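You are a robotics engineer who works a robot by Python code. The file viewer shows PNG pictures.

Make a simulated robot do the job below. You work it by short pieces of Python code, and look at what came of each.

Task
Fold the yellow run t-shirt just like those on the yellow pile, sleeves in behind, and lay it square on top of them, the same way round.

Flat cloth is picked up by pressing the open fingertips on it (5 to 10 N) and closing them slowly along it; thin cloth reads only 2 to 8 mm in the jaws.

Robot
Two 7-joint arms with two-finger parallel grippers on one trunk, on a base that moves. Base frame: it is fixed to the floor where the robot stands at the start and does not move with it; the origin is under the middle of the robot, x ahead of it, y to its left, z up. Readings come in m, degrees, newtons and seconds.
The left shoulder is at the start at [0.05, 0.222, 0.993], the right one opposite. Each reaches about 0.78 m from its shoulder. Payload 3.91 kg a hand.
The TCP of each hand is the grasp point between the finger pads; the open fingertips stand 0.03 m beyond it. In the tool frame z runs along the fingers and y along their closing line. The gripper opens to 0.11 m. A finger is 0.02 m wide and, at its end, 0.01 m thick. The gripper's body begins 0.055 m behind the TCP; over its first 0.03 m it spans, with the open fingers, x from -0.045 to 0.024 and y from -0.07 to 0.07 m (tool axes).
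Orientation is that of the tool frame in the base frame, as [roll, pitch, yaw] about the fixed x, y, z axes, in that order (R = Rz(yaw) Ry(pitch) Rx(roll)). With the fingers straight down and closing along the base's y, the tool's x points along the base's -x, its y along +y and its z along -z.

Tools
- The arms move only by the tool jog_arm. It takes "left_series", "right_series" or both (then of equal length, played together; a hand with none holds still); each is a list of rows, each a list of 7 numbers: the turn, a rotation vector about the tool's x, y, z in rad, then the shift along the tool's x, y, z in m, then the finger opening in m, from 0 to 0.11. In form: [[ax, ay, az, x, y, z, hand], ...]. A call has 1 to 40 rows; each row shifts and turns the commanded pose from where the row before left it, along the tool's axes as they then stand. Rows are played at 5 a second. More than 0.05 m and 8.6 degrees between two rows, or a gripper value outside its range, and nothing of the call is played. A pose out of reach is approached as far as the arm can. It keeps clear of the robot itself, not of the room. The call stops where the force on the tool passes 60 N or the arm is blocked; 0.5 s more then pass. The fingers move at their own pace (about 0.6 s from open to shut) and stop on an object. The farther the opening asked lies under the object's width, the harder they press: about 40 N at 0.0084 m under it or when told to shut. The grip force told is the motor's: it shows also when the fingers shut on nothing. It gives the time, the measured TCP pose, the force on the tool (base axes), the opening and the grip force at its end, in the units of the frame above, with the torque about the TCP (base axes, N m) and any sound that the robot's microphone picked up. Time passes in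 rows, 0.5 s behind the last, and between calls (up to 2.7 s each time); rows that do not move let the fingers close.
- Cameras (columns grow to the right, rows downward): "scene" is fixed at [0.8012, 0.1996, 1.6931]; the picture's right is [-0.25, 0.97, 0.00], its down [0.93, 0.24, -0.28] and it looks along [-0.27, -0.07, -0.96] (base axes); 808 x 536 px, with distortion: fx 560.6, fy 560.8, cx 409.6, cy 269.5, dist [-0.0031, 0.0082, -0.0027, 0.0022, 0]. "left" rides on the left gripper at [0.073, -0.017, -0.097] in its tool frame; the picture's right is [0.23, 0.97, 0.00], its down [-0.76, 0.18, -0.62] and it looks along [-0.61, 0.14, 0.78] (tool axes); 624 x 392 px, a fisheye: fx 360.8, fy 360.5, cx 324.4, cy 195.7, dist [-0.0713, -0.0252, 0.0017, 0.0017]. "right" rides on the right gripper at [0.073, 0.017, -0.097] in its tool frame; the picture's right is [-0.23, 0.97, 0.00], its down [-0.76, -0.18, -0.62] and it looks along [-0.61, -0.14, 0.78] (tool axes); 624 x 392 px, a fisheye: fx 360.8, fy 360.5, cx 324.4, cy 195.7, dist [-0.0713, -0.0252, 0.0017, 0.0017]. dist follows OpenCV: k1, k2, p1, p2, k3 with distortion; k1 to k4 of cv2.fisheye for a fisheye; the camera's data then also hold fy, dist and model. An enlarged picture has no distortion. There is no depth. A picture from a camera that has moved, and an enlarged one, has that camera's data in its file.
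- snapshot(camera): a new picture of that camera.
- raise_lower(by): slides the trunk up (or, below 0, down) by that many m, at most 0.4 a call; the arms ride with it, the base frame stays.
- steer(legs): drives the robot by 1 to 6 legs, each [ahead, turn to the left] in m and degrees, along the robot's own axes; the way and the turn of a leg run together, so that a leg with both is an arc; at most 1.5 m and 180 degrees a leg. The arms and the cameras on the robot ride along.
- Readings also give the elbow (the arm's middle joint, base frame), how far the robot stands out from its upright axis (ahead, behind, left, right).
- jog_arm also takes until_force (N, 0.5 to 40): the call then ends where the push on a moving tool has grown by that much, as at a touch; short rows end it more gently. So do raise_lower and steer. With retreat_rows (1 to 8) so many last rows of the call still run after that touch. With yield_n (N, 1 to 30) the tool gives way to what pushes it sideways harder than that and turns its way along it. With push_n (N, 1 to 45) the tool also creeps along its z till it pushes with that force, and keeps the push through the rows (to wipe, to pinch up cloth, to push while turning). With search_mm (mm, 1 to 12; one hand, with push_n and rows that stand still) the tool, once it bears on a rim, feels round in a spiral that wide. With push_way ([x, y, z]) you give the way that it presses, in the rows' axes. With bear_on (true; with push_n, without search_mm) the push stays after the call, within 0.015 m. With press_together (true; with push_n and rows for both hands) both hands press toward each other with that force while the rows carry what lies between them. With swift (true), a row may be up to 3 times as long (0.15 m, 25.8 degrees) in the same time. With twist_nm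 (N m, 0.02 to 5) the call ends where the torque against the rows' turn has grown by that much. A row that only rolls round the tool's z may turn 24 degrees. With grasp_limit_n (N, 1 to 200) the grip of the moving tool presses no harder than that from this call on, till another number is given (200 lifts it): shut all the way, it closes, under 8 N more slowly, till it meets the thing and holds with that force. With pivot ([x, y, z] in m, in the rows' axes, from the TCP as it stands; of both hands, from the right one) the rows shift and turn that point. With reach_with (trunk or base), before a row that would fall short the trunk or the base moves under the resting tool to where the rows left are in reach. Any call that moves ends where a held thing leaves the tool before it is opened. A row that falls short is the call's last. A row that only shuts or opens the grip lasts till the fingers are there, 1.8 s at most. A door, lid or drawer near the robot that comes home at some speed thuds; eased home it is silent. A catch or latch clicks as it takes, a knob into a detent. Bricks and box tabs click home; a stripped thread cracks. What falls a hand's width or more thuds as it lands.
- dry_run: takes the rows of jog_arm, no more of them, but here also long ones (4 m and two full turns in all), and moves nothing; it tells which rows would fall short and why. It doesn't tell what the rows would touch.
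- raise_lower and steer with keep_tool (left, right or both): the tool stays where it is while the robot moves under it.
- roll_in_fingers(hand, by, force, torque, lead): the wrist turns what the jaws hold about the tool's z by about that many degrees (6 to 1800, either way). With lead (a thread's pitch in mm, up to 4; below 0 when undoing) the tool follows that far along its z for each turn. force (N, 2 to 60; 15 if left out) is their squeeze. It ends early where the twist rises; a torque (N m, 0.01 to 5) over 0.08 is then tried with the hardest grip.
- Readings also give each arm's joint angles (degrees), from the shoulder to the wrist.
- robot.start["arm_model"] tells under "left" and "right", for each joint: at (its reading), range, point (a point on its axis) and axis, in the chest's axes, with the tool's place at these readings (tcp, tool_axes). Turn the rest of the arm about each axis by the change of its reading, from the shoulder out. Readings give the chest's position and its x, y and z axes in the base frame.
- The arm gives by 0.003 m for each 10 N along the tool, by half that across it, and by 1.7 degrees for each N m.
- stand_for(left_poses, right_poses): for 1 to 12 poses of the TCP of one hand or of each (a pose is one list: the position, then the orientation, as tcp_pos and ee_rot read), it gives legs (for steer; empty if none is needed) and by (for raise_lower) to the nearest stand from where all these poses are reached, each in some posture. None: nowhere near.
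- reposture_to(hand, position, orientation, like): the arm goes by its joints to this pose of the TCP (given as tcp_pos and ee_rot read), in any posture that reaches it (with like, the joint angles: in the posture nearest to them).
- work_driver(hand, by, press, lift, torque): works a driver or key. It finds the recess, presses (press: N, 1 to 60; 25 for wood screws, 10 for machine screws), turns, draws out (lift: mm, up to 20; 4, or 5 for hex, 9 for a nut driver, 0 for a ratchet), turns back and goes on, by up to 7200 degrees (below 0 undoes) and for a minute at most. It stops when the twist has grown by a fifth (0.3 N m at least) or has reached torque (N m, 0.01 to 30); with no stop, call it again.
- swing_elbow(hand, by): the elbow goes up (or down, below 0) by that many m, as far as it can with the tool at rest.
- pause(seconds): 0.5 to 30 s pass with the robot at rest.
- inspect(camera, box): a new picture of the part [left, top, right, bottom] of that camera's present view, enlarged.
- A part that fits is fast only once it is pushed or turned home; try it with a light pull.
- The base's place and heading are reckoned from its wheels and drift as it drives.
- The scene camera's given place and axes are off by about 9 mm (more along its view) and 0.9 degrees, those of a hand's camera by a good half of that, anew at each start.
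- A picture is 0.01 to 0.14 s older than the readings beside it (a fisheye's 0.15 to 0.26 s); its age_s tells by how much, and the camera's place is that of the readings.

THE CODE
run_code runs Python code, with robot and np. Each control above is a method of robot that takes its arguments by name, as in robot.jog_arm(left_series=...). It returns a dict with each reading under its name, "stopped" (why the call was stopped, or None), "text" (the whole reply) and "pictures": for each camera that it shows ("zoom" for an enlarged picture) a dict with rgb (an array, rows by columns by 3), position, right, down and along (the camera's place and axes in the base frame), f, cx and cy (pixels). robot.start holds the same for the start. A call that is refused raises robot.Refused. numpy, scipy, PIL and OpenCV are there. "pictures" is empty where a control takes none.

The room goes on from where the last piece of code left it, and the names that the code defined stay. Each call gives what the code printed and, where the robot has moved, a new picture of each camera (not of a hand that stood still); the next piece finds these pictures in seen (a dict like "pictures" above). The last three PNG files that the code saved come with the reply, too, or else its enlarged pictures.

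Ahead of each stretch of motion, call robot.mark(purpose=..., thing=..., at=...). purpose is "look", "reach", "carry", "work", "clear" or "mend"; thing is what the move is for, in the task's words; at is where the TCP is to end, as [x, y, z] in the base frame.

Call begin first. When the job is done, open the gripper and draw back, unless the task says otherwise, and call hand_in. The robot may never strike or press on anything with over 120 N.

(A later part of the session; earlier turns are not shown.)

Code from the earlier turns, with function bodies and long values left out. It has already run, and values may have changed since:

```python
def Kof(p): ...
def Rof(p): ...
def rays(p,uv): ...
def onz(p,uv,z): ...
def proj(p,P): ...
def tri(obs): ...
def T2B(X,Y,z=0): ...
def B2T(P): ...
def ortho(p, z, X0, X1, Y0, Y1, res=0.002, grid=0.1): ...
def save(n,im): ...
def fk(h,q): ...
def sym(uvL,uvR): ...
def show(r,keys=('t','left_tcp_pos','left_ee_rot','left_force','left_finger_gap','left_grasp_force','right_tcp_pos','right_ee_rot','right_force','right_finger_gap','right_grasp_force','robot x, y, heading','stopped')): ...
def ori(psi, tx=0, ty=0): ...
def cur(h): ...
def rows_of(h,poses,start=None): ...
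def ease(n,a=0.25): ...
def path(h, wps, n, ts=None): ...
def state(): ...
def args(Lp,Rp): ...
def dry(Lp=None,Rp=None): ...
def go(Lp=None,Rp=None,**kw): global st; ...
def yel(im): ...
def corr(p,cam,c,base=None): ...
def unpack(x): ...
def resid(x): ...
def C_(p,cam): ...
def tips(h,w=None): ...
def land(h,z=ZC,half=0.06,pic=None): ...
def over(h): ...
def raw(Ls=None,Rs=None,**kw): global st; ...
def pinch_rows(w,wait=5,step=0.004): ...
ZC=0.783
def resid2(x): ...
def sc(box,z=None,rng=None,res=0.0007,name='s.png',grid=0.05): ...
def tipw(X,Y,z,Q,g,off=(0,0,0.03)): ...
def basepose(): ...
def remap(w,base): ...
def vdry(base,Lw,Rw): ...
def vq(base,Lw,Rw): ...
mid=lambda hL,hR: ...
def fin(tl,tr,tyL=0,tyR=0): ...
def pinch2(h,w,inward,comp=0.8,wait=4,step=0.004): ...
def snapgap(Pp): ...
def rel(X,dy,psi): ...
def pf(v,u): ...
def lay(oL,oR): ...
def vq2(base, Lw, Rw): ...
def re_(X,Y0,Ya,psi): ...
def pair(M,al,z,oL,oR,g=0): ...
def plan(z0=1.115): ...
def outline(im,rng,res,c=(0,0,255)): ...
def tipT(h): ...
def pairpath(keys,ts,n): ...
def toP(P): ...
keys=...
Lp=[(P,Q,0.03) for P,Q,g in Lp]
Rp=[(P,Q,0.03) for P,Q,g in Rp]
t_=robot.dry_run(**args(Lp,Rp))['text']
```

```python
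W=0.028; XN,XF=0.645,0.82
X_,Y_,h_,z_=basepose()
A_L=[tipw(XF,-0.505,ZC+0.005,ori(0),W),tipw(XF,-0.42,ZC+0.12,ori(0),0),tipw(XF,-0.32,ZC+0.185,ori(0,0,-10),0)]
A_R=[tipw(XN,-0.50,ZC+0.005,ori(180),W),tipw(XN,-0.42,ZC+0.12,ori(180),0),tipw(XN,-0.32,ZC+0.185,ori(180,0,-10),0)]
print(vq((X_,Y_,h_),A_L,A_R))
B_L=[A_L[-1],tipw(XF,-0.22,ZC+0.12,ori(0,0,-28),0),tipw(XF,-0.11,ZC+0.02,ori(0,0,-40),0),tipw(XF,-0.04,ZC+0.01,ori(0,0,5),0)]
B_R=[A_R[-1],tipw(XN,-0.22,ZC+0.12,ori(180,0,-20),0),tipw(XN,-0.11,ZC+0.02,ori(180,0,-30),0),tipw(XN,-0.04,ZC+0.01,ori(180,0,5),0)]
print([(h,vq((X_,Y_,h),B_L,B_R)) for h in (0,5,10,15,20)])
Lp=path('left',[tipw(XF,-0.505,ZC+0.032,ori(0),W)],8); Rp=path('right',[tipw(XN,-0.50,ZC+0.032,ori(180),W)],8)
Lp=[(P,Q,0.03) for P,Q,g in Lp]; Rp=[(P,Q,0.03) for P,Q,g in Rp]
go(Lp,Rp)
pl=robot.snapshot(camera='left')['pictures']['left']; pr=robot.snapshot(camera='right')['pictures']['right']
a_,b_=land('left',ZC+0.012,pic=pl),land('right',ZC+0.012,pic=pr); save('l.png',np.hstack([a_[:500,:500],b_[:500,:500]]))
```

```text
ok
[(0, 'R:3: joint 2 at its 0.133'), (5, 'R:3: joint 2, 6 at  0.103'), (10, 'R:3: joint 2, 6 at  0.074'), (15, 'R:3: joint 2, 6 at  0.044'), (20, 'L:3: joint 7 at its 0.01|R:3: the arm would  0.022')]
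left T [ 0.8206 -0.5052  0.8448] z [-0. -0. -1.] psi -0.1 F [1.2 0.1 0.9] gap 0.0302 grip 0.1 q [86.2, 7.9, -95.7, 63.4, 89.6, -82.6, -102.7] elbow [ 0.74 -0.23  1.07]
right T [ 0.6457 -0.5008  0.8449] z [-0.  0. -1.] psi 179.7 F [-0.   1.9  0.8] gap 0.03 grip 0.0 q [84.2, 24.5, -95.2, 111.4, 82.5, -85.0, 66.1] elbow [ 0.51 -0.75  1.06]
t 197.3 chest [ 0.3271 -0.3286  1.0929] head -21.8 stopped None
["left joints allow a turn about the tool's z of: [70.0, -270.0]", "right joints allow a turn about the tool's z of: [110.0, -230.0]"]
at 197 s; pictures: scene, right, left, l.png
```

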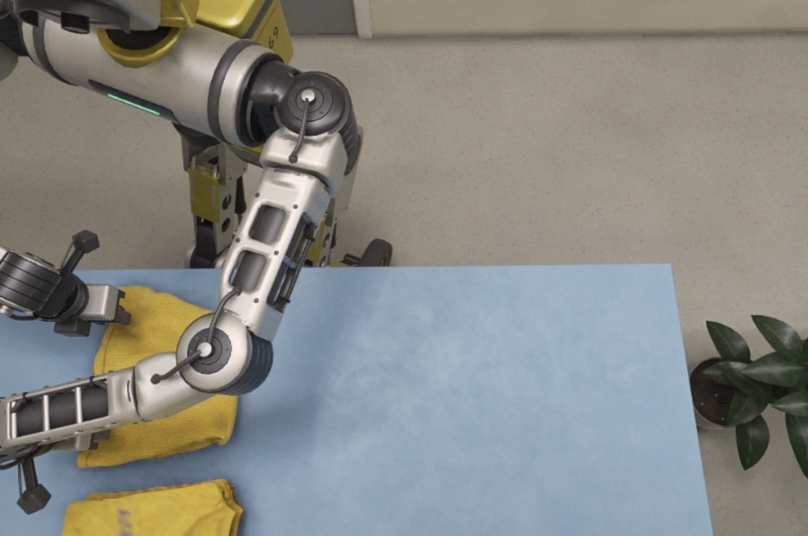

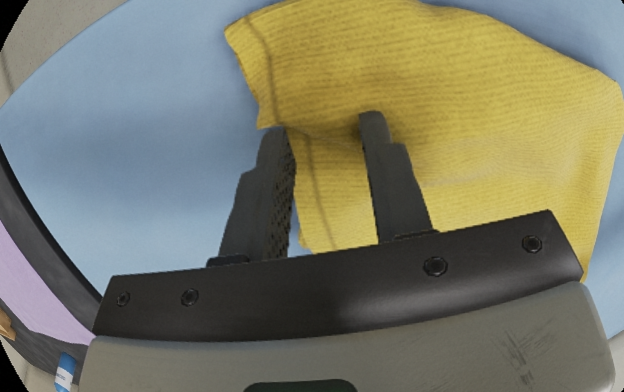

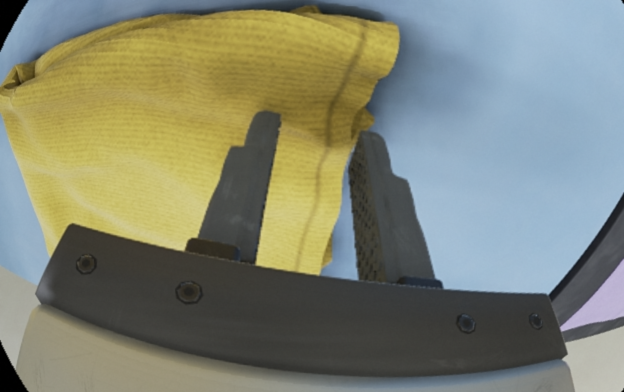

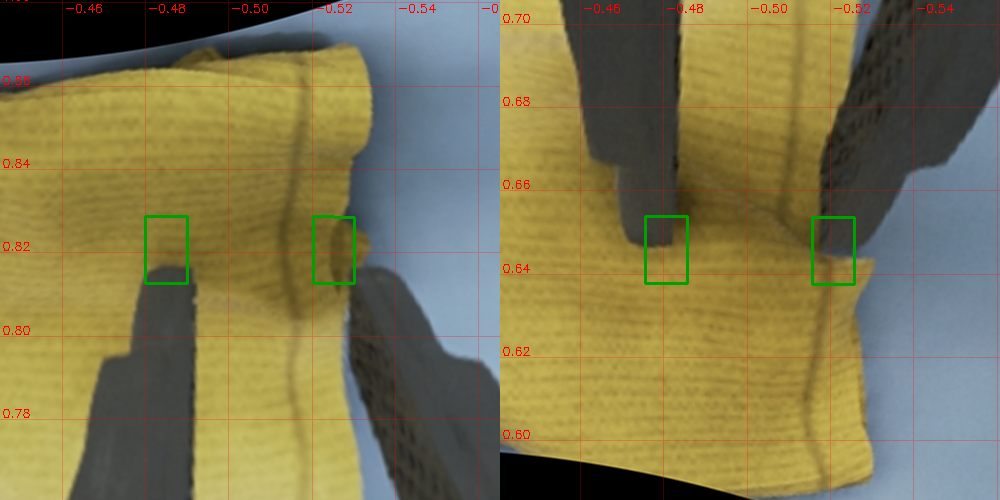

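```python
W=0.03
go(path('left',[tipw(XF,-0.498,ZC+0.010,ori(0),W)],4),path('right',[tipw(XN+0.005,-0.495,ZC+0.010,ori(180),W)],4))
robot.mark(purpose='mend',thing='hem of the yellow run t-shirt',at=T2B(XF,-0.32,1.0).tolist())
raw(pinch2('left',W,(0,1),wait=5),pinch2('right',W,(0,1),wait=5),push_n=7)
go(path('left',[tipw(XF,-0.455,ZC+0.065,ori(0),0)],6),path('right',[tipw(XN+0.005,-0.452,ZC+0.065,ori(180),0)],6));
```

```text
left T [ 0.8195 -0.4972  0.8228] z [ 0.01  0.   -1.  ] psi 0.0 F [-0.3 -0.2 -0.1] gap 0.0302 grip 0.0 q [84.4, 8.9, -97.7, 64.7, 88.3, -80.0, -102.0] elbow [ 0.74 -0.22  1.06]
right T [ 0.6496 -0.495   0.8225] z [ 0.01 -0.   -1.  ] psi -179.9 F [1.4 0.6 0.2] gap 0.03 grip 0.1 q [81.6, 22.9, -97.1, 109.3, 78.9, -82.8, 65.8] elbow [ 0.51 -0.75  1.05]
t 198.7 chest [ 0.3271 -0.3284  1.0957] head -21.8 stopped None
["left joints allow a turn about the tool's z of: [70.0, -270.0]", "right joints allow a turn about the tool's z of: [120.0, -240.0]"]
left T [ 0.8192 -0.4888  0.8159] z [ 0.01  0.   -1.  ] psi -0.1 F [ 0.9 -1.1  7. ] gap 0.0027 grip 40.7 q [83.6, 10.6, -97.9, 66.8, 87.2, -79.2, -101.5] elbow [ 0.74 -0.22  1.06]
right T [ 0.65   -0.4846  0.8163] z [ 0.01 -0.   -1.  ] psi -179.9 F [ 0.1 -0.9  6.8] gap 0.0048 grip 5.2 q [80.7, 20.9, -97.4, 108.3, 77.9, -82.7, 66.9] elbow [ 0.52 -0.74  1.05]
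t 206.7 chest [ 0.3263 -0.3285  1.0955] head -21.8 stopped None
[]
left T [ 0.8212 -0.4541  0.8745] z [-0.01  0.   -1.  ] psi 0.0 F [ 0.9  0.3 -0.2] gap 0.0027 grip 40.1 q [88.8, 18.7, -94.2, 76.6, 90.5, -85.6, -100.4] elbow [ 0.75 -0.18  1.09]
right T [ 0.6499 -0.4518  0.8747] z [-0.01 -0.   -1.  ] psi -179.8 F [ 0.1  0.7 -1.3] gap 0.0046 grip 4.6 q [85.5, 15.6, -91.4, 108.4, 85.3, -89.1, 71.1] elbow [ 0.54 -0.72  1.07]
t 208.6 chest [ 0.3272 -0.3286  1.0955] head -21.8 stopped None
["left joints allow a turn about the tool's z of: [70.0, -270.0]", "right joints allow a turn about the tool's z of: [100.0, -240.0]"]
at 209 s; pictures: scene, right, left
```

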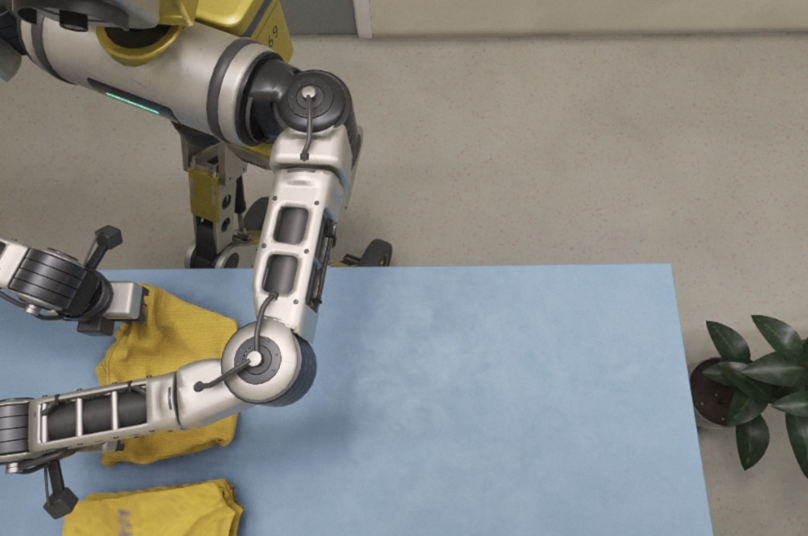

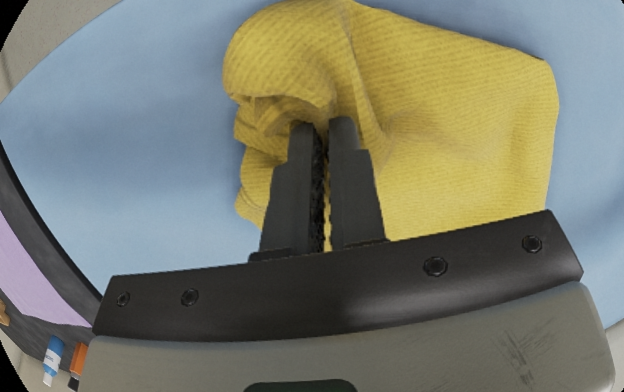

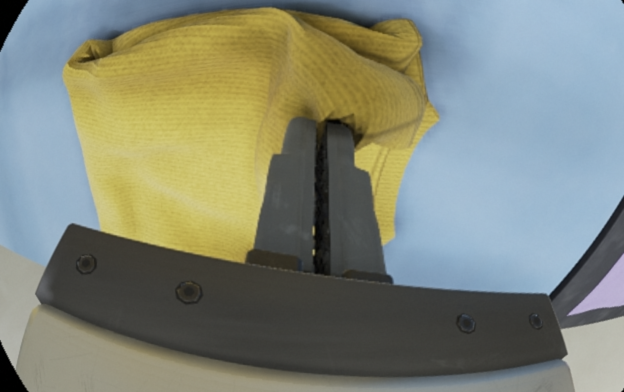

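```python
XN=0.65
Lp=path('left',[tipw(XF,-0.40,ZC+0.135,ori(0,0,-4),0),tipw(XF,-0.315,ZC+0.185,ori(0,0,-10),0)],9); Rp=path('right',[tipw(XN,-0.398,ZC+0.135,ori(180,0,-2),0),tipw(XN,-0.313,ZC+0.185,ori(180,0,-5),0)],9)
go(Lp,Rp)
X_,Y_,h_,z_=basepose()
for tl,tr in ((-35,-20),(-30,-10),(-25,0)):
    B_L=[Lp[-1],tipw(XF,-0.22,ZC+0.12,ori(0,0,tl*0.7),0),tipw(XF,-0.115,ZC+0.02,ori(0,0,tl),0),tipw(XF,-0.05,ZC+0.01,ori(0,0,5),0)]
    B_R=[Rp[-1],tipw(XN,-0.22,ZC+0.12,ori(180,0,tr*0.7),0),tipw(XN,-0.115,ZC+0.02,ori(180,0,tr),0),tipw(XN,-0.05,ZC+0.01,ori(180,0,15),0)]
    print(tl,tr,[(h,vq((X_,Y_,h),B_L,B_R)) for h in (5,10,15,20)])
```

```text
left T [ 0.8188 -0.3084  0.997 ] z [ 0.01 -0.18 -0.98] psi 0.1 F [ 0.4 -1.2  0.7] gap 0.0027 grip 39.7 q [99.2, 51.5, -84.5, 102.8, 100.9, -91.0, -105.6] elbow [ 0.72 -0.01  1.13]
right T [ 0.6498 -0.3104  0.9983] z [-0.   -0.08 -1.  ] psi 179.7 F [ 1.6 -1.1 -0.3] gap 0.0046 grip 4.4 q [104.1, -13.3, -83.5, 87.0, 102.8, -98.5, 80.0] elbow [ 0.58 -0.57  1.16]
t 211.3 chest [ 0.3272 -0.3286  1.0921] head -21.8 stopped None
["left joints allow a turn about the tool's z of: [60.0, -280.0]", "right joints allow a turn about the tool's z of: [110.0, -250.0]"]
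-35 -20 [(5, 'R:3: joint 2 at its 0.066'), (10, 'R:3: joint 2 at its 0.034'), (15, 'R:3: joint 2 at its 0.003'), (20, 'ok')]
-30 -10 [(5, 'R:3: joint 2 at its 0.025'), (10, 'ok'), (15, 'ok'), (20, 'ok')]
-25 0 [(5, 'ok'), (10, 'ok'), (15, 'ok'), (20, 'ok')]
at 212 s; pictures: scene, right, left
```

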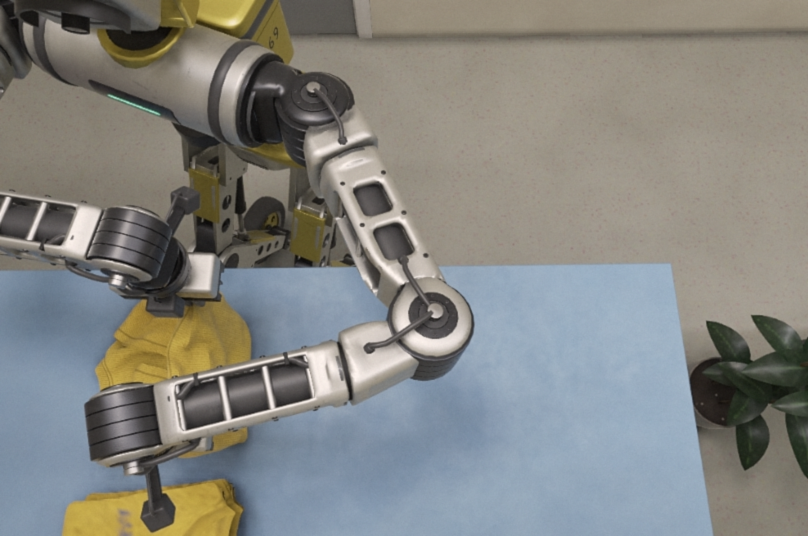

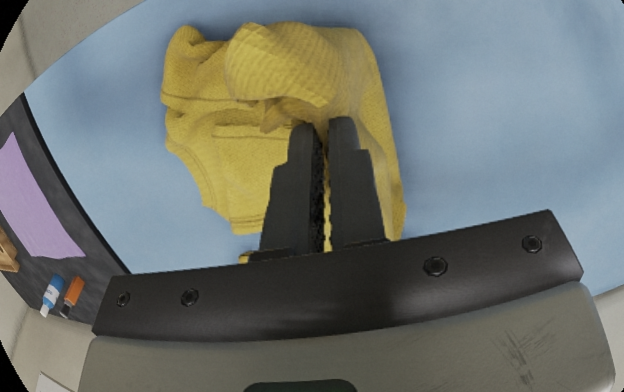

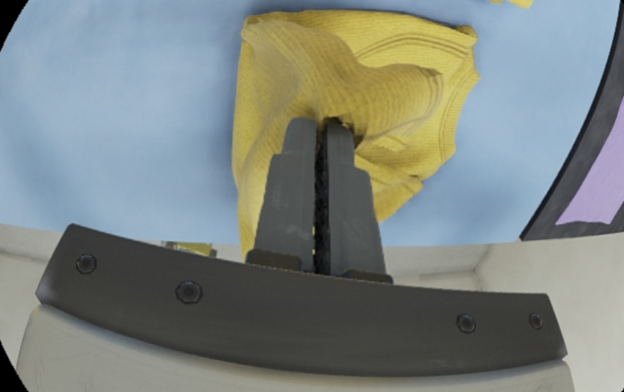

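```python
st=robot.steer(legs=[[0,36]],keep_tool='both'); state()
Lp=path('left',[tipw(XF,-0.21,ZC+0.115,ori(0,0,-22),0),tipw(XF,-0.105,ZC+0.02,ori(0,0,-32),0)],14); Rp=path('right',[tipw(XN,-0.21,ZC+0.115,ori(180,0,-9),0),tipw(XN,-0.105,ZC+0.02,ori(180,0,-12),0)],14)
t_=robot.dry_run(**args(Lp,Rp))['text']; print(t_)
if 'every row' in t_:
    robot.mark(purpose='mend',thing='hem of the yellow run t-shirt',at=Lp[-1][0].tolist())
    go(Lp,Rp)
```

```text
left T [ 0.8193 -0.3127  0.9961] z [-0.   -0.17 -0.99] psi -0.3 F [ 0.2  0.9 -0.8] gap 0.0027 grip 40.4 q [98.6, -5.8, -84.7, 56.0, 101.3, -91.0, -131.1] elbow [ 0.62 -0.08  1.14]
right T [ 0.6502 -0.3129  0.9981] z [-0.   -0.08 -1.  ] psi 179.6 F [-0.7  2.5 -2.2] gap 0.0046 grip 4.5 q [103.2, 26.0, -84.0, 118.0, 107.5, -99.1, 107.7] elbow [ 0.72 -0.58  1.16]
t 217.6 chest [ 0.3271 -0.3287  1.0933] head 13.9 stopped None
every row is in reach
left T [ 0.8199 -0.0893  0.8286] z [ 0.   -0.53 -0.85] psi 0.2 F [-0.1 -0.6  1.1] gap 0.0025 grip 40.1 q [72.4, 29.2, -77.9, 63.1, 105.7, -76.6, -165.7] elbow [0.54 0.09 1.01]
right T [ 0.6498 -0.0988  0.8323] z [-0.   -0.21 -0.98] psi -179.9 F [-0.6  0.9  0.4] gap 0.0046 grip 3.9 q [85.8, -21.7, -101.2, 60.0, 92.7, -91.6, 95.6] elbow [ 0.66 -0.34  1.07]
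t 221.3 chest [ 0.3271 -0.3287  1.0927] head 13.9 stopped None
["left joints allow a turn about the tool's z of: [0.0, -360.0]", "right joints allow a turn about the tool's z of: [70.0, -260.0]"]
at 221 s; pictures: scene, right, left
```

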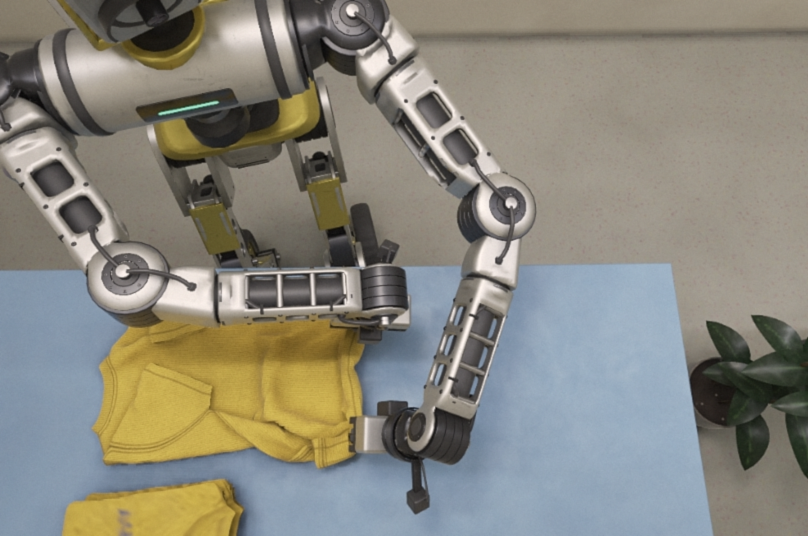

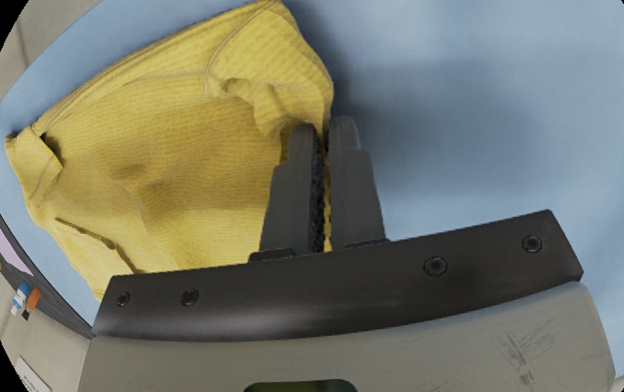

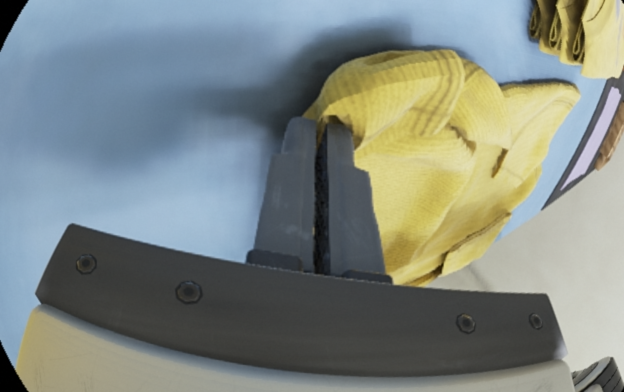

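```python
Lp=path('left',[tipw(XF+0.004,-0.055,ZC+0.018,ori(5,0,-20),0)],6); Rp=path('right',[tipw(XN-0.004,-0.055,ZC+0.018,ori(180,0,0),0)],6)
t_=robot.dry_run(**args(Lp,Rp))['text']; print(t_)
if 'every row' in t_:
    go(Lp,Rp)
    p=sc([60,260,440,500],ZC+0.004,(0.53,0.92,-0.56,0.03),0.0006)
```

```text
every row is in reach
left T [ 0.8246 -0.0445  0.829 ] z [-0.   -0.34 -0.94] psi 4.3 F [-0.5  0.2 -0.8] gap 0.0025 grip 40.2 q [77.3, 29.6, -83.5, 61.2, 99.8, -79.4, -160.6] elbow [0.55 0.09 1.04]
right T [ 0.6465 -0.055   0.831 ] z [ 0.  0. -1.] psi -180.0 F [-1.4 -0.7 -1.1] gap 0.0046 grip 4.7 q [84.1, -22.2, -98.5, 59.4, 88.2, -81.6, 96.1] elbow [ 0.66 -0.34  1.06]
t 223.3 chest [ 0.3271 -0.3286  1.0931] head 13.9 stopped None
["left joints allow a turn about the tool's z of: [10.0, -340.0]", "right joints allow a turn about the tool's z of: [70.0, -260.0]"]
at 223 s; pictures: scene, right, left, s.png
```

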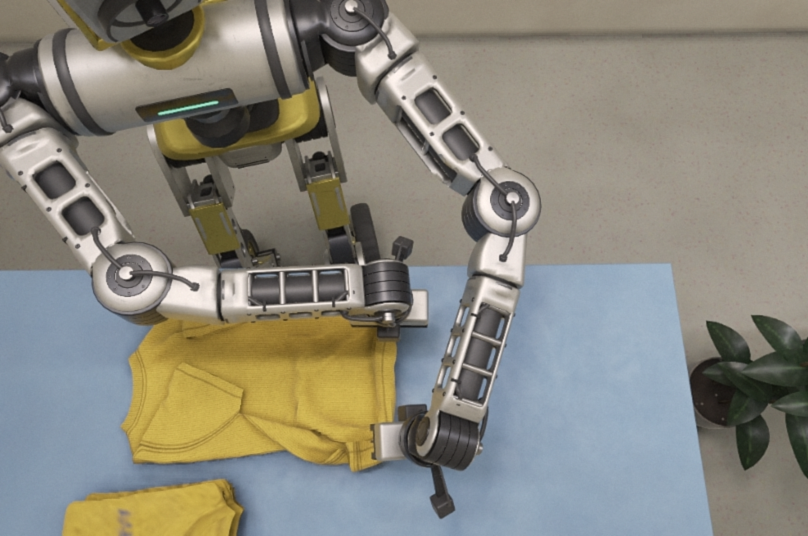

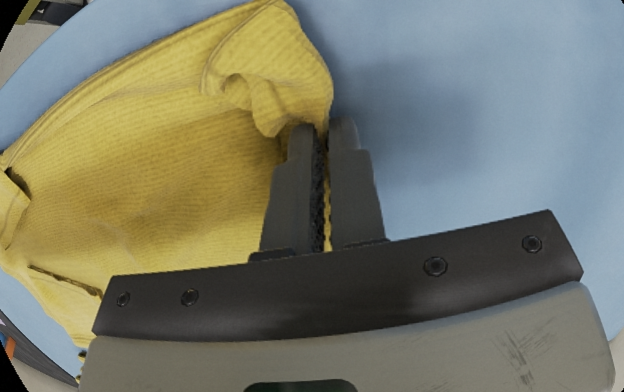

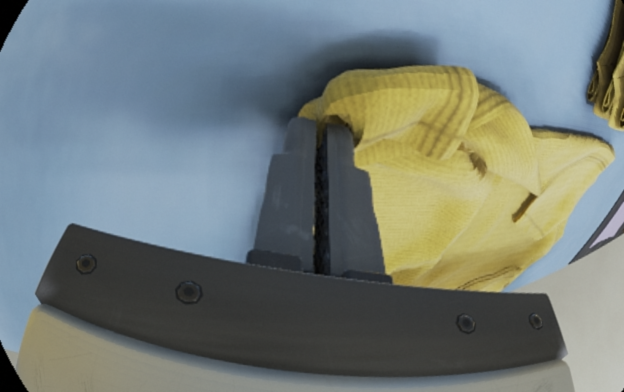

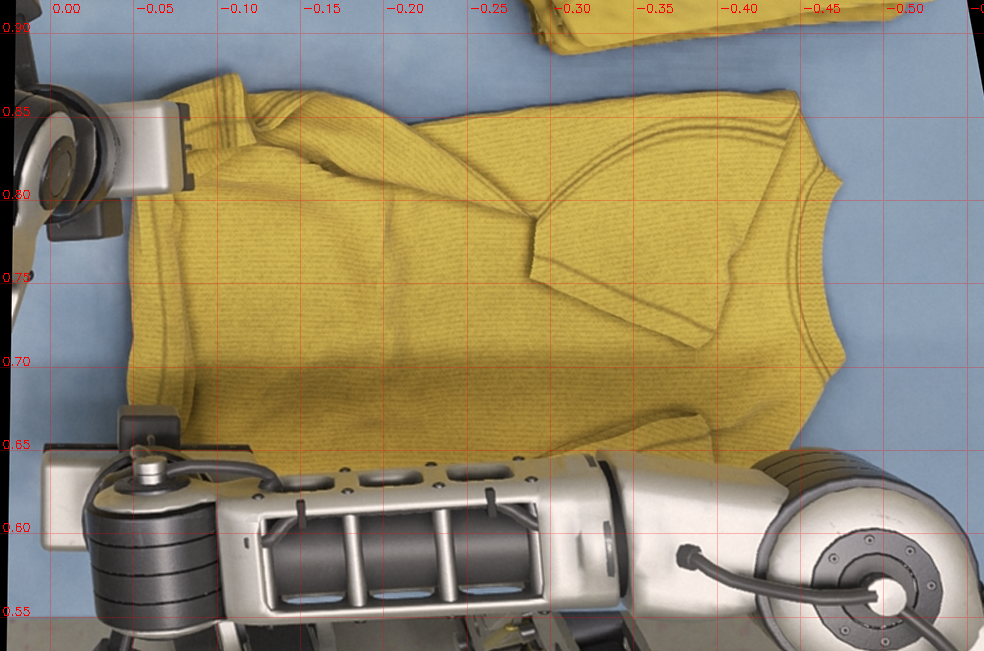

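```python
Lp=path('left',[tipw(XF+0.004,-0.053,ZC+0.022,ori(6,0,-18),0.03),tipw(XF,-0.03,ZC+0.075,ori(20,0,-10),0.03),tipw(0.76,0.03,ZC+0.12,ori(80,0,0),0.03)],18,[0.18,0.42,1])
Rp=path('right',[tipw(XN-0.004,-0.056,ZC+0.022,ori(180),0.03),tipw(XN,-0.075,ZC+0.085,ori(186),0.03),tipw(0.68,-0.44,ZC+0.12,ori(260),0.03)],18,[0.15,0.33,1])
Lp=[(P,Q,0.03) for P,Q,g in Lp]; Rp=[(P,Q,0.03) for P,Q,g in Rp]
dry(Lp,Rp)
robot.mark(purpose='clear',thing='hem of the yellow run t-shirt',at=Lp[-1][0].tolist())
go(Lp,Rp)
p=sc([100,260,440,500],ZC+0.004,(0.53,0.92,-0.52,0.03),0.0005)
```

```text
left_series 18 max step 0.0194 6.8
right_series 18 max step 0.0481 7.1
every row is in reach
left T [0.7592 0.0301 0.9327] z [-0. -0. -1.] psi 80.2 F [ 1.4  1.  -0.1] gap 0.0295 grip 0.1 q [94.1, 44.7, -90.4, 85.5, 92.8, -92.7, -72.8] elbow [0.49 0.14 1.11]
right T [ 0.6792 -0.4396  0.934 ] z [-0.  0. -1.] psi -100.0 F [-0.6  1.1 -0.2] gap 0.0295 grip 0.0 q [94.8, 58.5, -87.8, 133.3, 96.2, -92.8, 9.0] elbow [ 0.65 -0.73  1.11]
t 227.4 chest [ 0.3272 -0.3284  1.0926] head 13.9 stopped None
["left joints allow a turn about the tool's z of: [100.0, -240.0]", "right joints allow a turn about the tool's z of: [160.0, -180.0]"]
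at 227 s; pictures: scene, right, left, s.png
```

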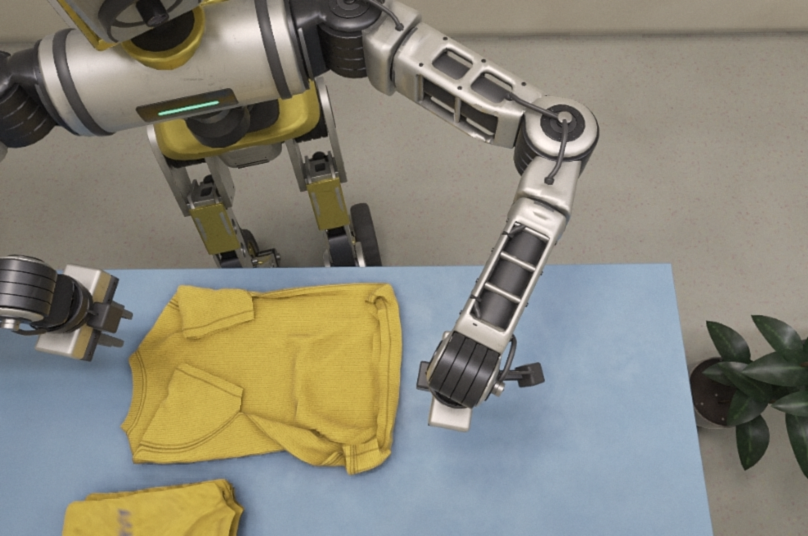

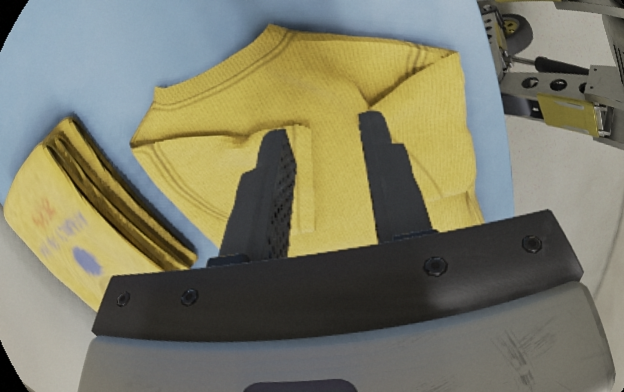

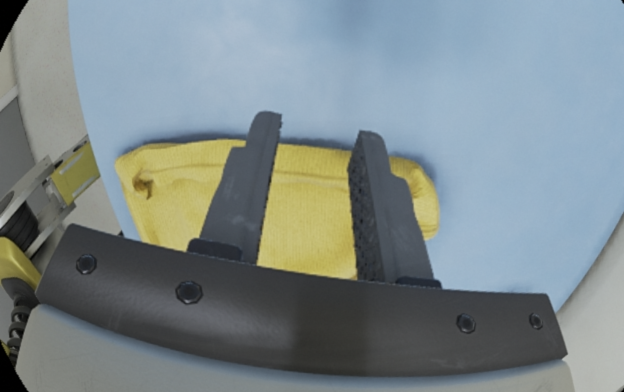

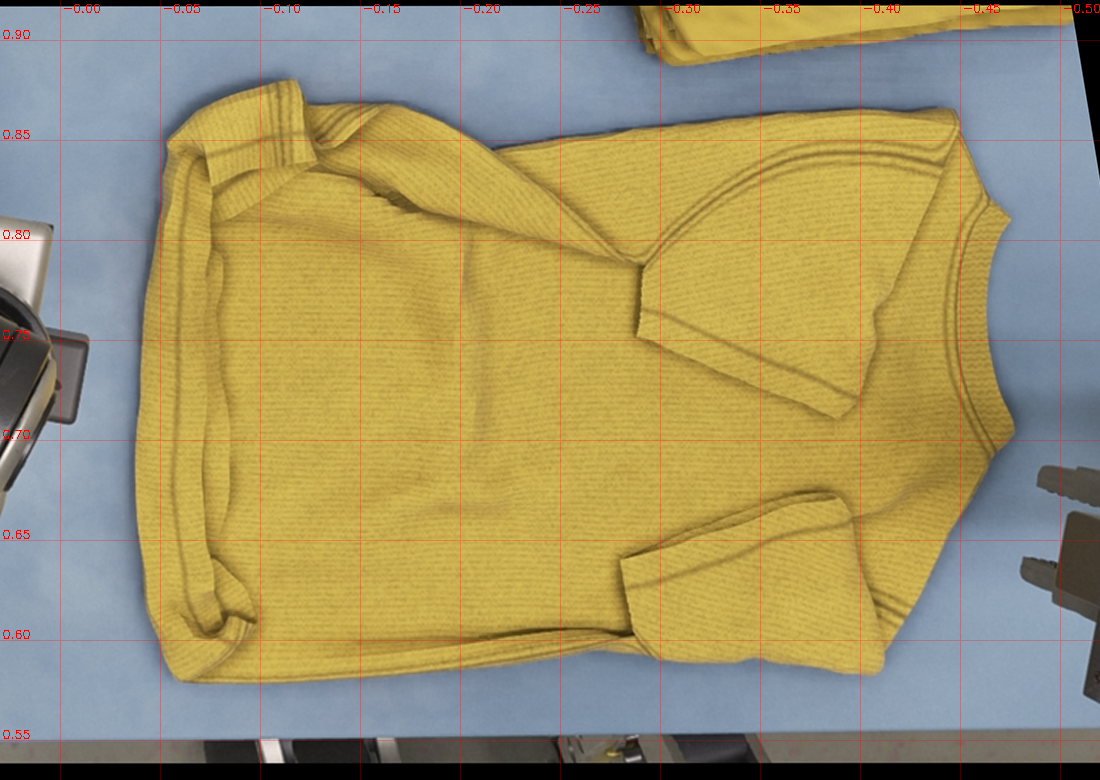

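```python
save('a.png',robot.inspect(camera='scene',box=[260,395,410,490])['pictures']['zoom']['rgb'])
save('b.png',robot.inspect(camera='scene',box=[300,270,420,345])['pictures']['zoom']['rgb'])
save('c.png',robot.inspect(camera='scene',box=[150,270,290,355])['pictures']['zoom']['rgb'])
```

```text
at 227 s; pictures: a.png, b.png, c.png
```

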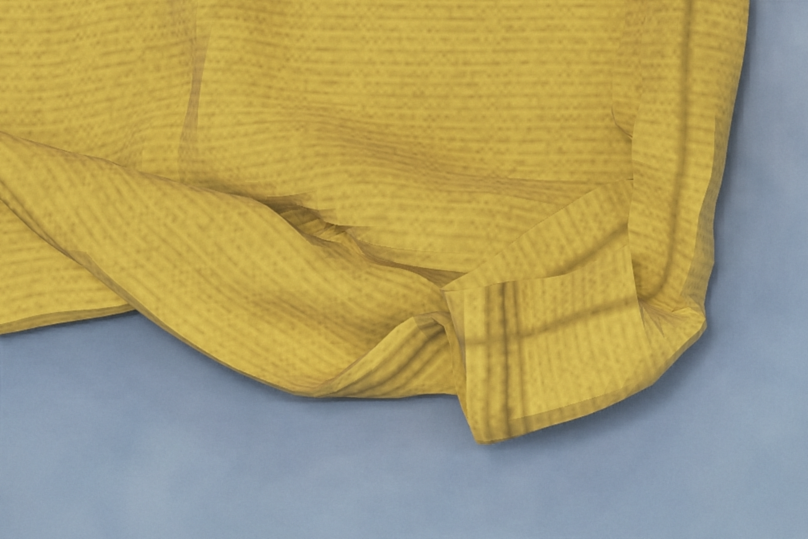

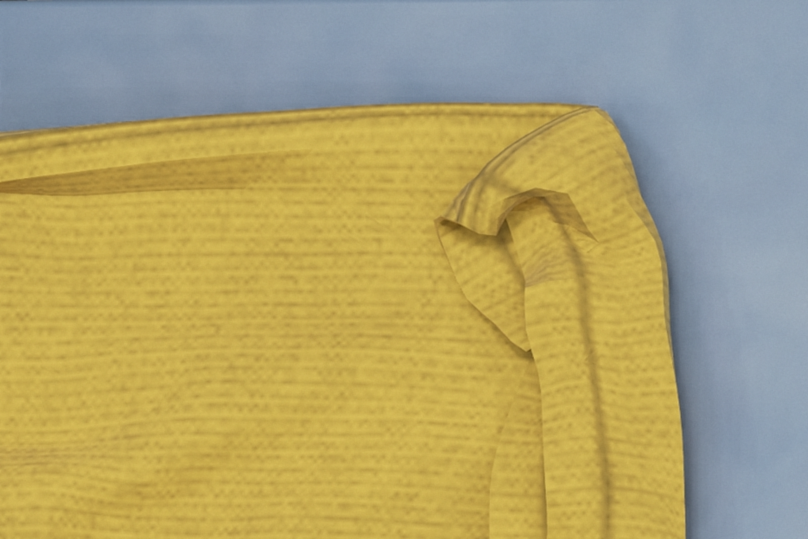

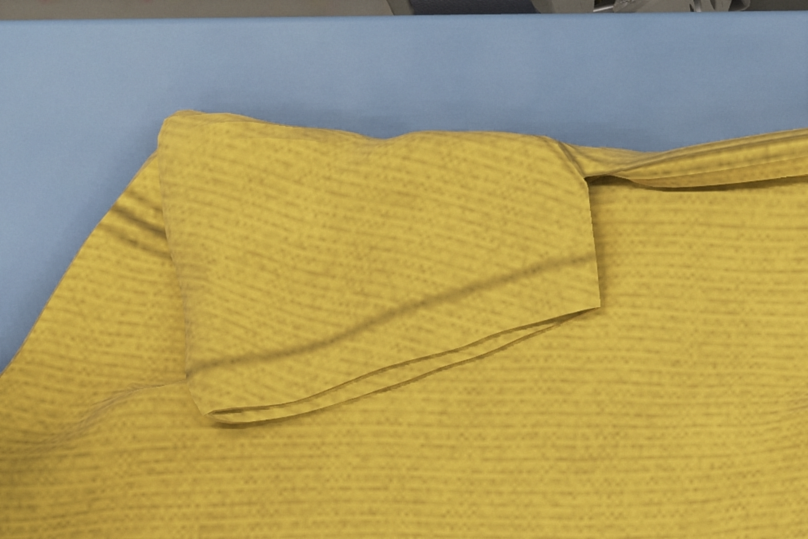

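```python
Lp=path('left',[tipw(0.68,-0.09,ZC+0.075,ori(90,0,-8),0.11),tipw(0.66,-0.118,ZC+0.03,ori(90,0,-10),0.11)],11,[0.65,1])
Rp=path('right',[tipw(0.71,-0.27,ZC+0.06,ori(270,0,10),0.11),tipw(0.713,-0.25,ZC+0.008,ori(270,0,12),0.11)],11,[0.65,1])
S1=[tipw(0.66,-0.118,ZC+0.004,ori(90,0,-10),0.11),tipw(0.657,-0.04,ZC+0.004,ori(90,0,0),0.11),tipw(0.655,0.03,ZC+0.004,ori(90,0,8),0.11),tipw(0.69,0.025,ZC+0.055,ori(90,0,5),0.11),tipw(0.805,-0.13,ZC+0.055,ori(90,0,-10),0.11)]
print(robot.dry_run(**args(Lp+S1,Rp+[Rp[-1]]*5))['text'])
robot.mark(purpose='mend',thing='turned-back hem of the yellow run t-shirt',at=Lp[-1][0].tolist())
go(Lp,Rp)
pw=cur('right')[1].inv().apply([0,0,-1.])
raw(None,[[0,0,0,0,0,0,0.11]]*6,push_n=7,bear_on=True,push_way=pw.tolist());
```

```text
every row is in reach
left T [ 0.6596 -0.1136  0.8422] z [ 0.01 -0.17 -0.99] psi 90.0 F [-0.   0.3 -0.6] gap 0.1095 grip 0.1 q [81.8, 46.4, -93.1, 116.3, 86.2, -76.1, -34.2] elbow [0.48 0.15 1.06]
right T [ 0.7137 -0.2559  0.8198] z [ 0.    0.2  -0.98] psi -90.1 F [0.  1.2 0.3] gap 0.1096 grip 0.1 q [79.1, 26.9, -94.2, 106.9, 76.8, -72.6, 5.3] elbow [ 0.72 -0.58  1.04]
t 230.0 chest [ 0.3271 -0.3286  1.0927] head 13.9 stopped None
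["left joints allow a turn about the tool's z of: [130.0, -200.0]", "right joints allow a turn about the tool's z of: [170.0, -180.0]"]
left T [ 0.6595 -0.1134  0.8426] z [ 0.01 -0.17 -0.99] psi 90.1 F [-0.   0.3 -0.5] gap 0.1095 grip 0.1 q [81.8, 46.4, -93.1, 116.3, 86.3, -76.1, -34.2] elbow [0.48 0.15 1.06]
right T [ 0.7136 -0.2563  0.8135] z [ 0.    0.2  -0.98] psi -90.1 F [-0.8 -0.2  6.9] gap 0.1096 grip 1.0 q [78.3, 26.9, -94.5, 106.5, 76.1, -72.0, 5.1] elbow [ 0.72 -0.58  1.04]
t 231.3 chest [ 0.3267 -0.3287  1.0928] head 13.9 stopped None
[]
at 231 s; pictures: scene, right, left
```

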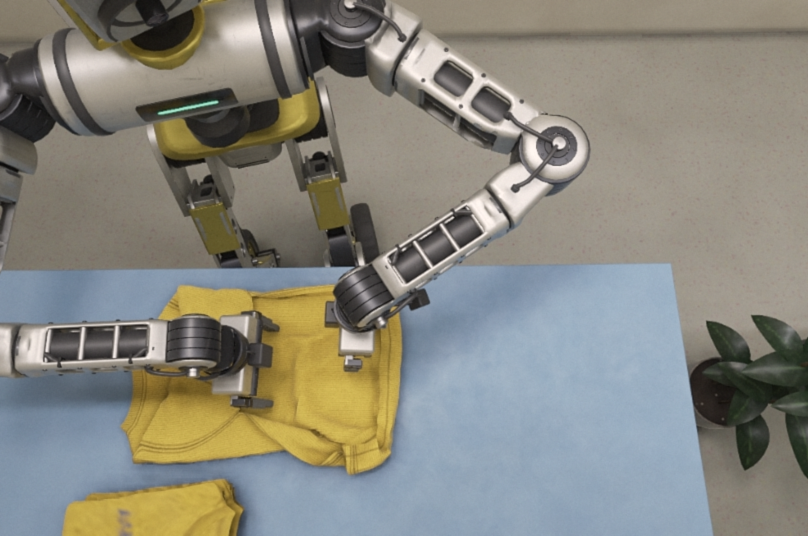

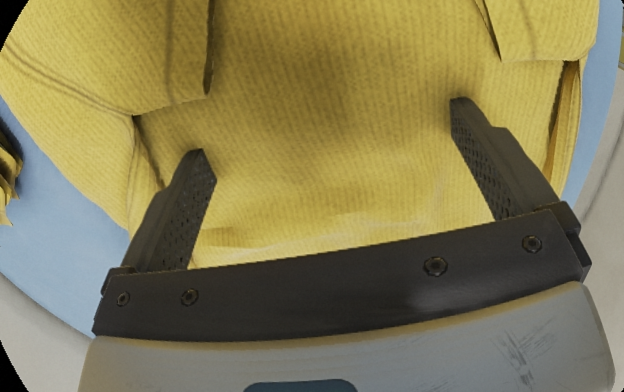

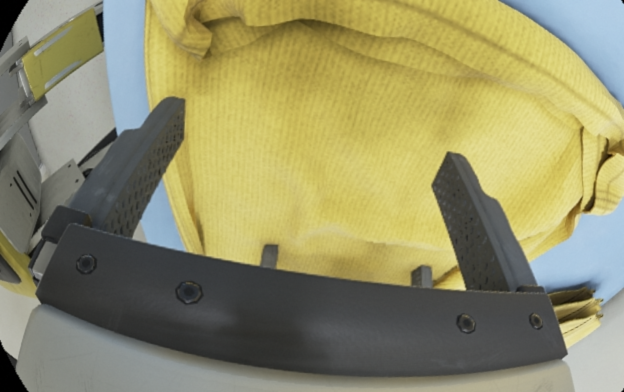

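```python
S1=[tipw(0.66,-0.118,ZC+0.0045,ori(90,0,-10),0.11),tipw(0.657,-0.04,ZC+0.004,ori(90,0,0),0.11),tipw(0.655,0.03,ZC+0.004,ori(90,0,8),0.11),tipw(0.68,0.03,ZC+0.06,ori(90,0,5),0.11)]
Lp=path('left',S1,22,[0.14,0.5,0.84,1])
robot.mark(purpose='mend',thing='turned-back hem of the yellow run t-shirt',at=Lp[-1][0].tolist())
go(Lp,None)
p=sc([230,260,480,500],ZC+0.004,(0.53,0.95,-0.32,0.08),0.0005)
```

```text
left T [0.6809 0.0269 0.8729] z [-0.    0.09 -1.  ] psi 90.0 F [ 0.6 -0.1 -0.5] gap 0.1095 grip 0.0 q [90.1, 55.7, -96.1, 107.7, 84.4, -87.5, -51.6] elbow [0.44 0.17 1.09]
right T [ 0.7135 -0.2561  0.8136] z [ 0.    0.2  -0.98] psi -90.1 F [-0.5 -0.8  6.4] gap 0.1096 grip 0.8 q [78.2, 26.8, -94.6, 106.5, 76.0, -72.0, 5.0] elbow [ 0.72 -0.58  1.04]
t 236.2 chest [ 0.3267 -0.3287  1.0936] head 13.9 stopped None
["left joints allow a turn about the tool's z of: [120.0, -220.0]"]
at 236 s; pictures: scene, left, s.png
```

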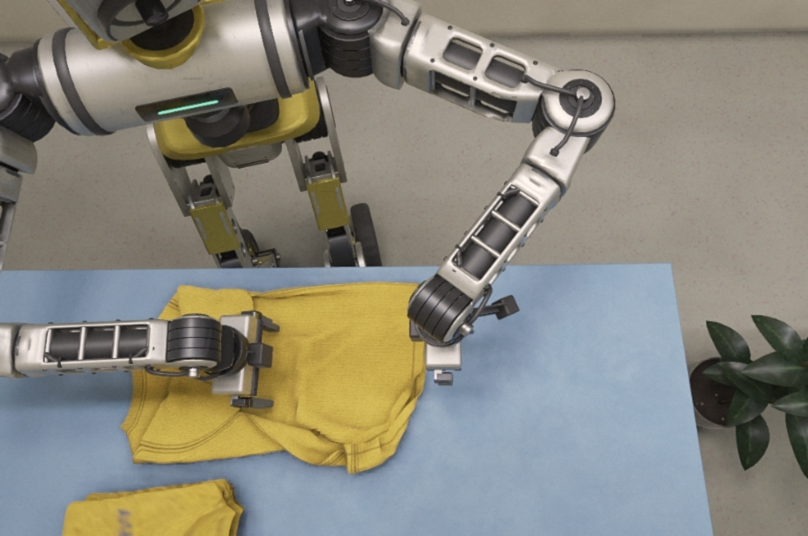

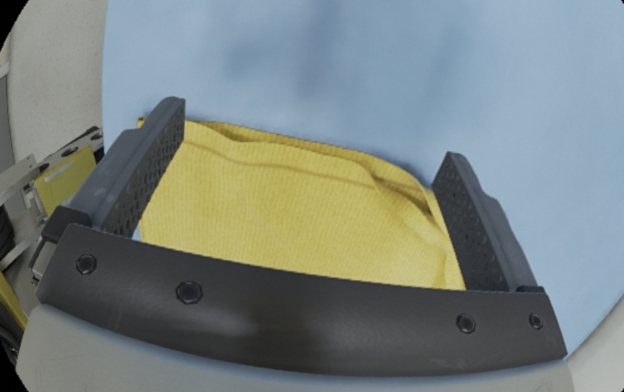

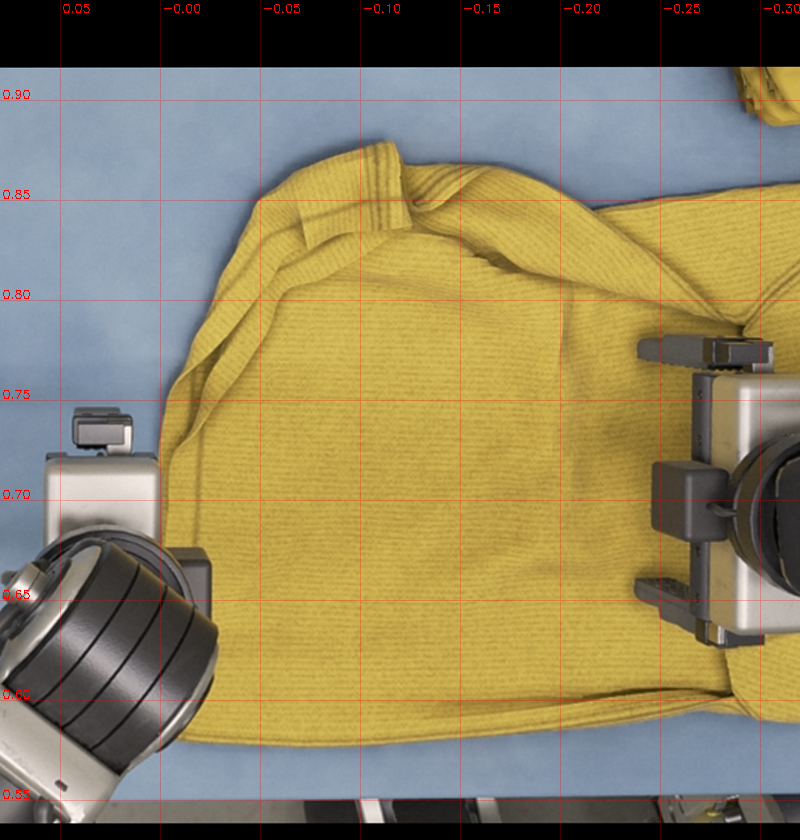

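```python
W=0.03
Lp=path('left',[tipw(0.82,-0.08,ZC+0.075,ori(160),W),tipw(0.848,-0.103,ZC+0.042,ori(180),W)],14,[0.72,1])
Lp=[(P,Q,max(g,W)) for P,Q,g in Lp]
dry(Lp,None)
robot.mark(purpose='mend',thing='far hem corner of the yellow run t-shirt',at=T2B(0.848,-0.103,0.82).tolist())
go(Lp,None)
pl=robot.snapshot(camera='left')['pictures']['left']
save('l.png',np.hstack([land('left',z,pic=pl)[:500,:500] for z in (ZC+0.01,ZC+0.02)]))
```

```text
left_series 14 max step 0.0235 8.1
every row is in reach
left T [ 0.8474 -0.1035  0.8546] z [-0. -0. -1.] psi 179.7 F [-0.1  1.2  0.5] gap 0.0305 grip 0.1 q [86.3, 15.1, -93.0, 59.6, 89.1, -84.9, 30.4] elbow [0.59 0.03 1.07]
right T [ 0.7136 -0.2561  0.8136] z [ 0.    0.2  -0.98] psi -90.1 F [-0.7 -0.6  6.1] gap 0.1096 grip 0.2 q [78.5, 26.9, -94.3, 106.6, 76.4, -72.3, 5.1] elbow [ 0.72 -0.58  1.03]
t 239.3 chest [ 0.3268 -0.3287  1.0905] head 13.9 stopped None
["left joints allow a turn about the tool's z of: [200.0, -140.0]"]
at 239 s; pictures: scene, left, l.png
```

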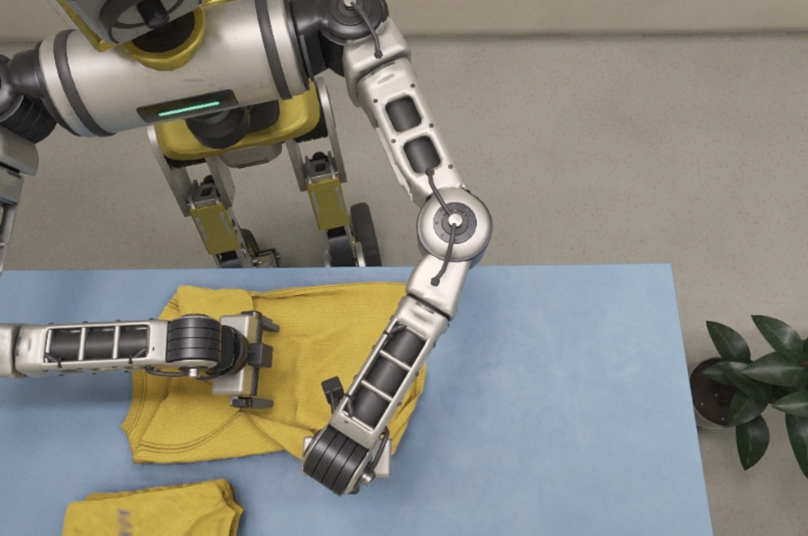

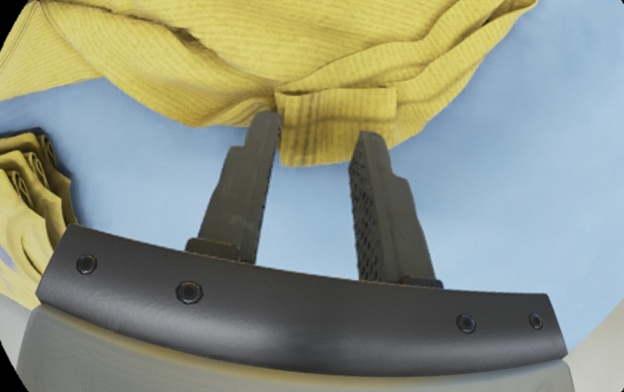

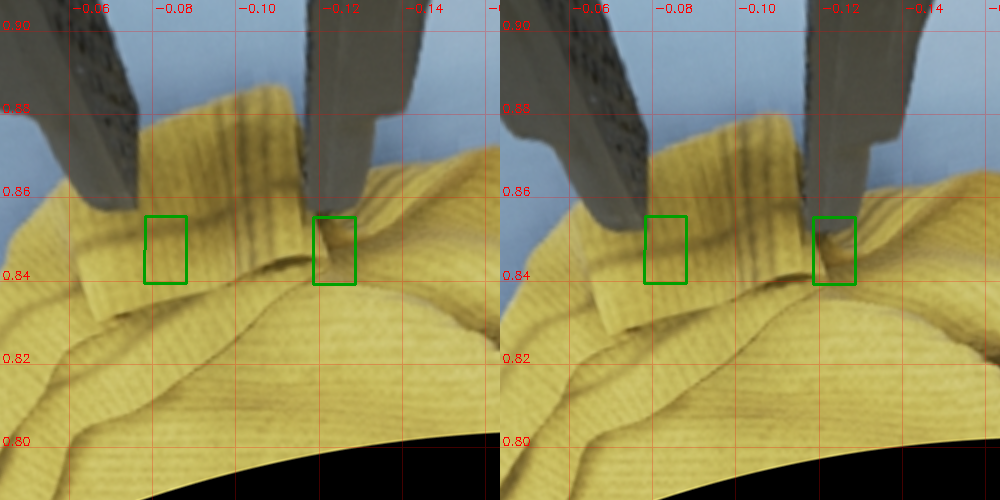

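```python
go(path('left',[tipw(0.848,-0.104,ZC+0.009,ori(180),W)],4),None)
raw([[0,0,0,0,0,0,g] for g in (0.024,0.018,0.012,0.006,0.0,0.0,0.0)],None)
if st['left_finger_gap']>0.001:
    Lp=path('left',[tipw(0.862,-0.075,ZC+0.065,ori(155),0),tipw(0.858,-0.014,ZC+0.098,ori(95),0)],14,[0.42,1])
    dry(Lp,None); robot.mark(purpose='mend',thing='far hem corner of the yellow run t-shirt',at=Lp[-1][0].tolist()); go(Lp,None)
    p=sc([230,260,480,520],ZC+0.004,(0.53,0.95,-0.32,0.08),0.0005)
```

```text
left T [ 0.8481 -0.1036  0.8225] z [ 0.01 -0.   -1.  ] psi -180.0 F [0.1 0.7 1.2] gap 0.0305 grip 0.1 q [83.0, 14.6, -93.5, 58.4, 86.9, -81.6, 30.3] elbow [0.59 0.02 1.05]
right T [ 0.7135 -0.2561  0.8135] z [ 0.    0.2  -0.98] psi -90.1 F [-0.6 -0.9  6.8] gap 0.1096 grip 0.2 q [78.5, 26.9, -94.4, 106.6, 76.3, -72.3, 5.1] elbow [ 0.72 -0.58  1.03]
t 240.3 chest [ 0.3268 -0.3287  1.0905] head 13.9 stopped None
["left joints allow a turn about the tool's z of: [200.0, -140.0]"]
left T [ 0.8485 -0.1037  0.8221] z [ 0. -0. -1.] psi 179.9 F [-0.3  1.4  0.2] gap 0.0032 grip 40.2 q [82.9, 14.4, -93.5, 57.9, 86.9, -81.8, 30.0] elbow [0.59 0.02 1.05]
right T [ 0.7135 -0.2561  0.8135] z [ 0.    0.2  -0.98] psi -90.1 F [-0.5 -0.7  6.5] gap 0.1096 grip 0.0 q [78.5, 26.9, -94.4, 106.6, 76.3, -72.3, 5.1] elbow [ 0.72 -0.58  1.03]
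t 242.9 chest [ 0.3267 -0.3287  1.0905] head 13.9 stopped None
[]
left_series 14 max step 0.0132 8.6
every row is in reach
left T [ 0.8581 -0.0143  0.9114] z [-0.  0. -1.] psi 95.0 F [-0.7 -1.4 -0.9] gap 0.0031 grip 40.1 q [90.2, 21.0, -89.3, 52.3, 89.7, -90.8, -67.5] elbow [0.58 0.05 1.1 ]
right T [ 0.7138 -0.2557  0.8136] z [ 0.    0.2  -0.98] psi -90.0 F [-0.7 -0.2  6. ] gap 0.1096 grip 0.4 q [77.9, 26.7, -94.8, 106.2, 75.7, -71.7, 4.9] elbow [ 0.72 -0.58  1.04]
t 246.1 chest [ 0.3268 -0.3288  1.0963] head 13.9 stopped None
["left joints allow a turn about the tool's z of: [100.0, -240.0]"]
at 246 s; pictures: scene, left, s.png
```

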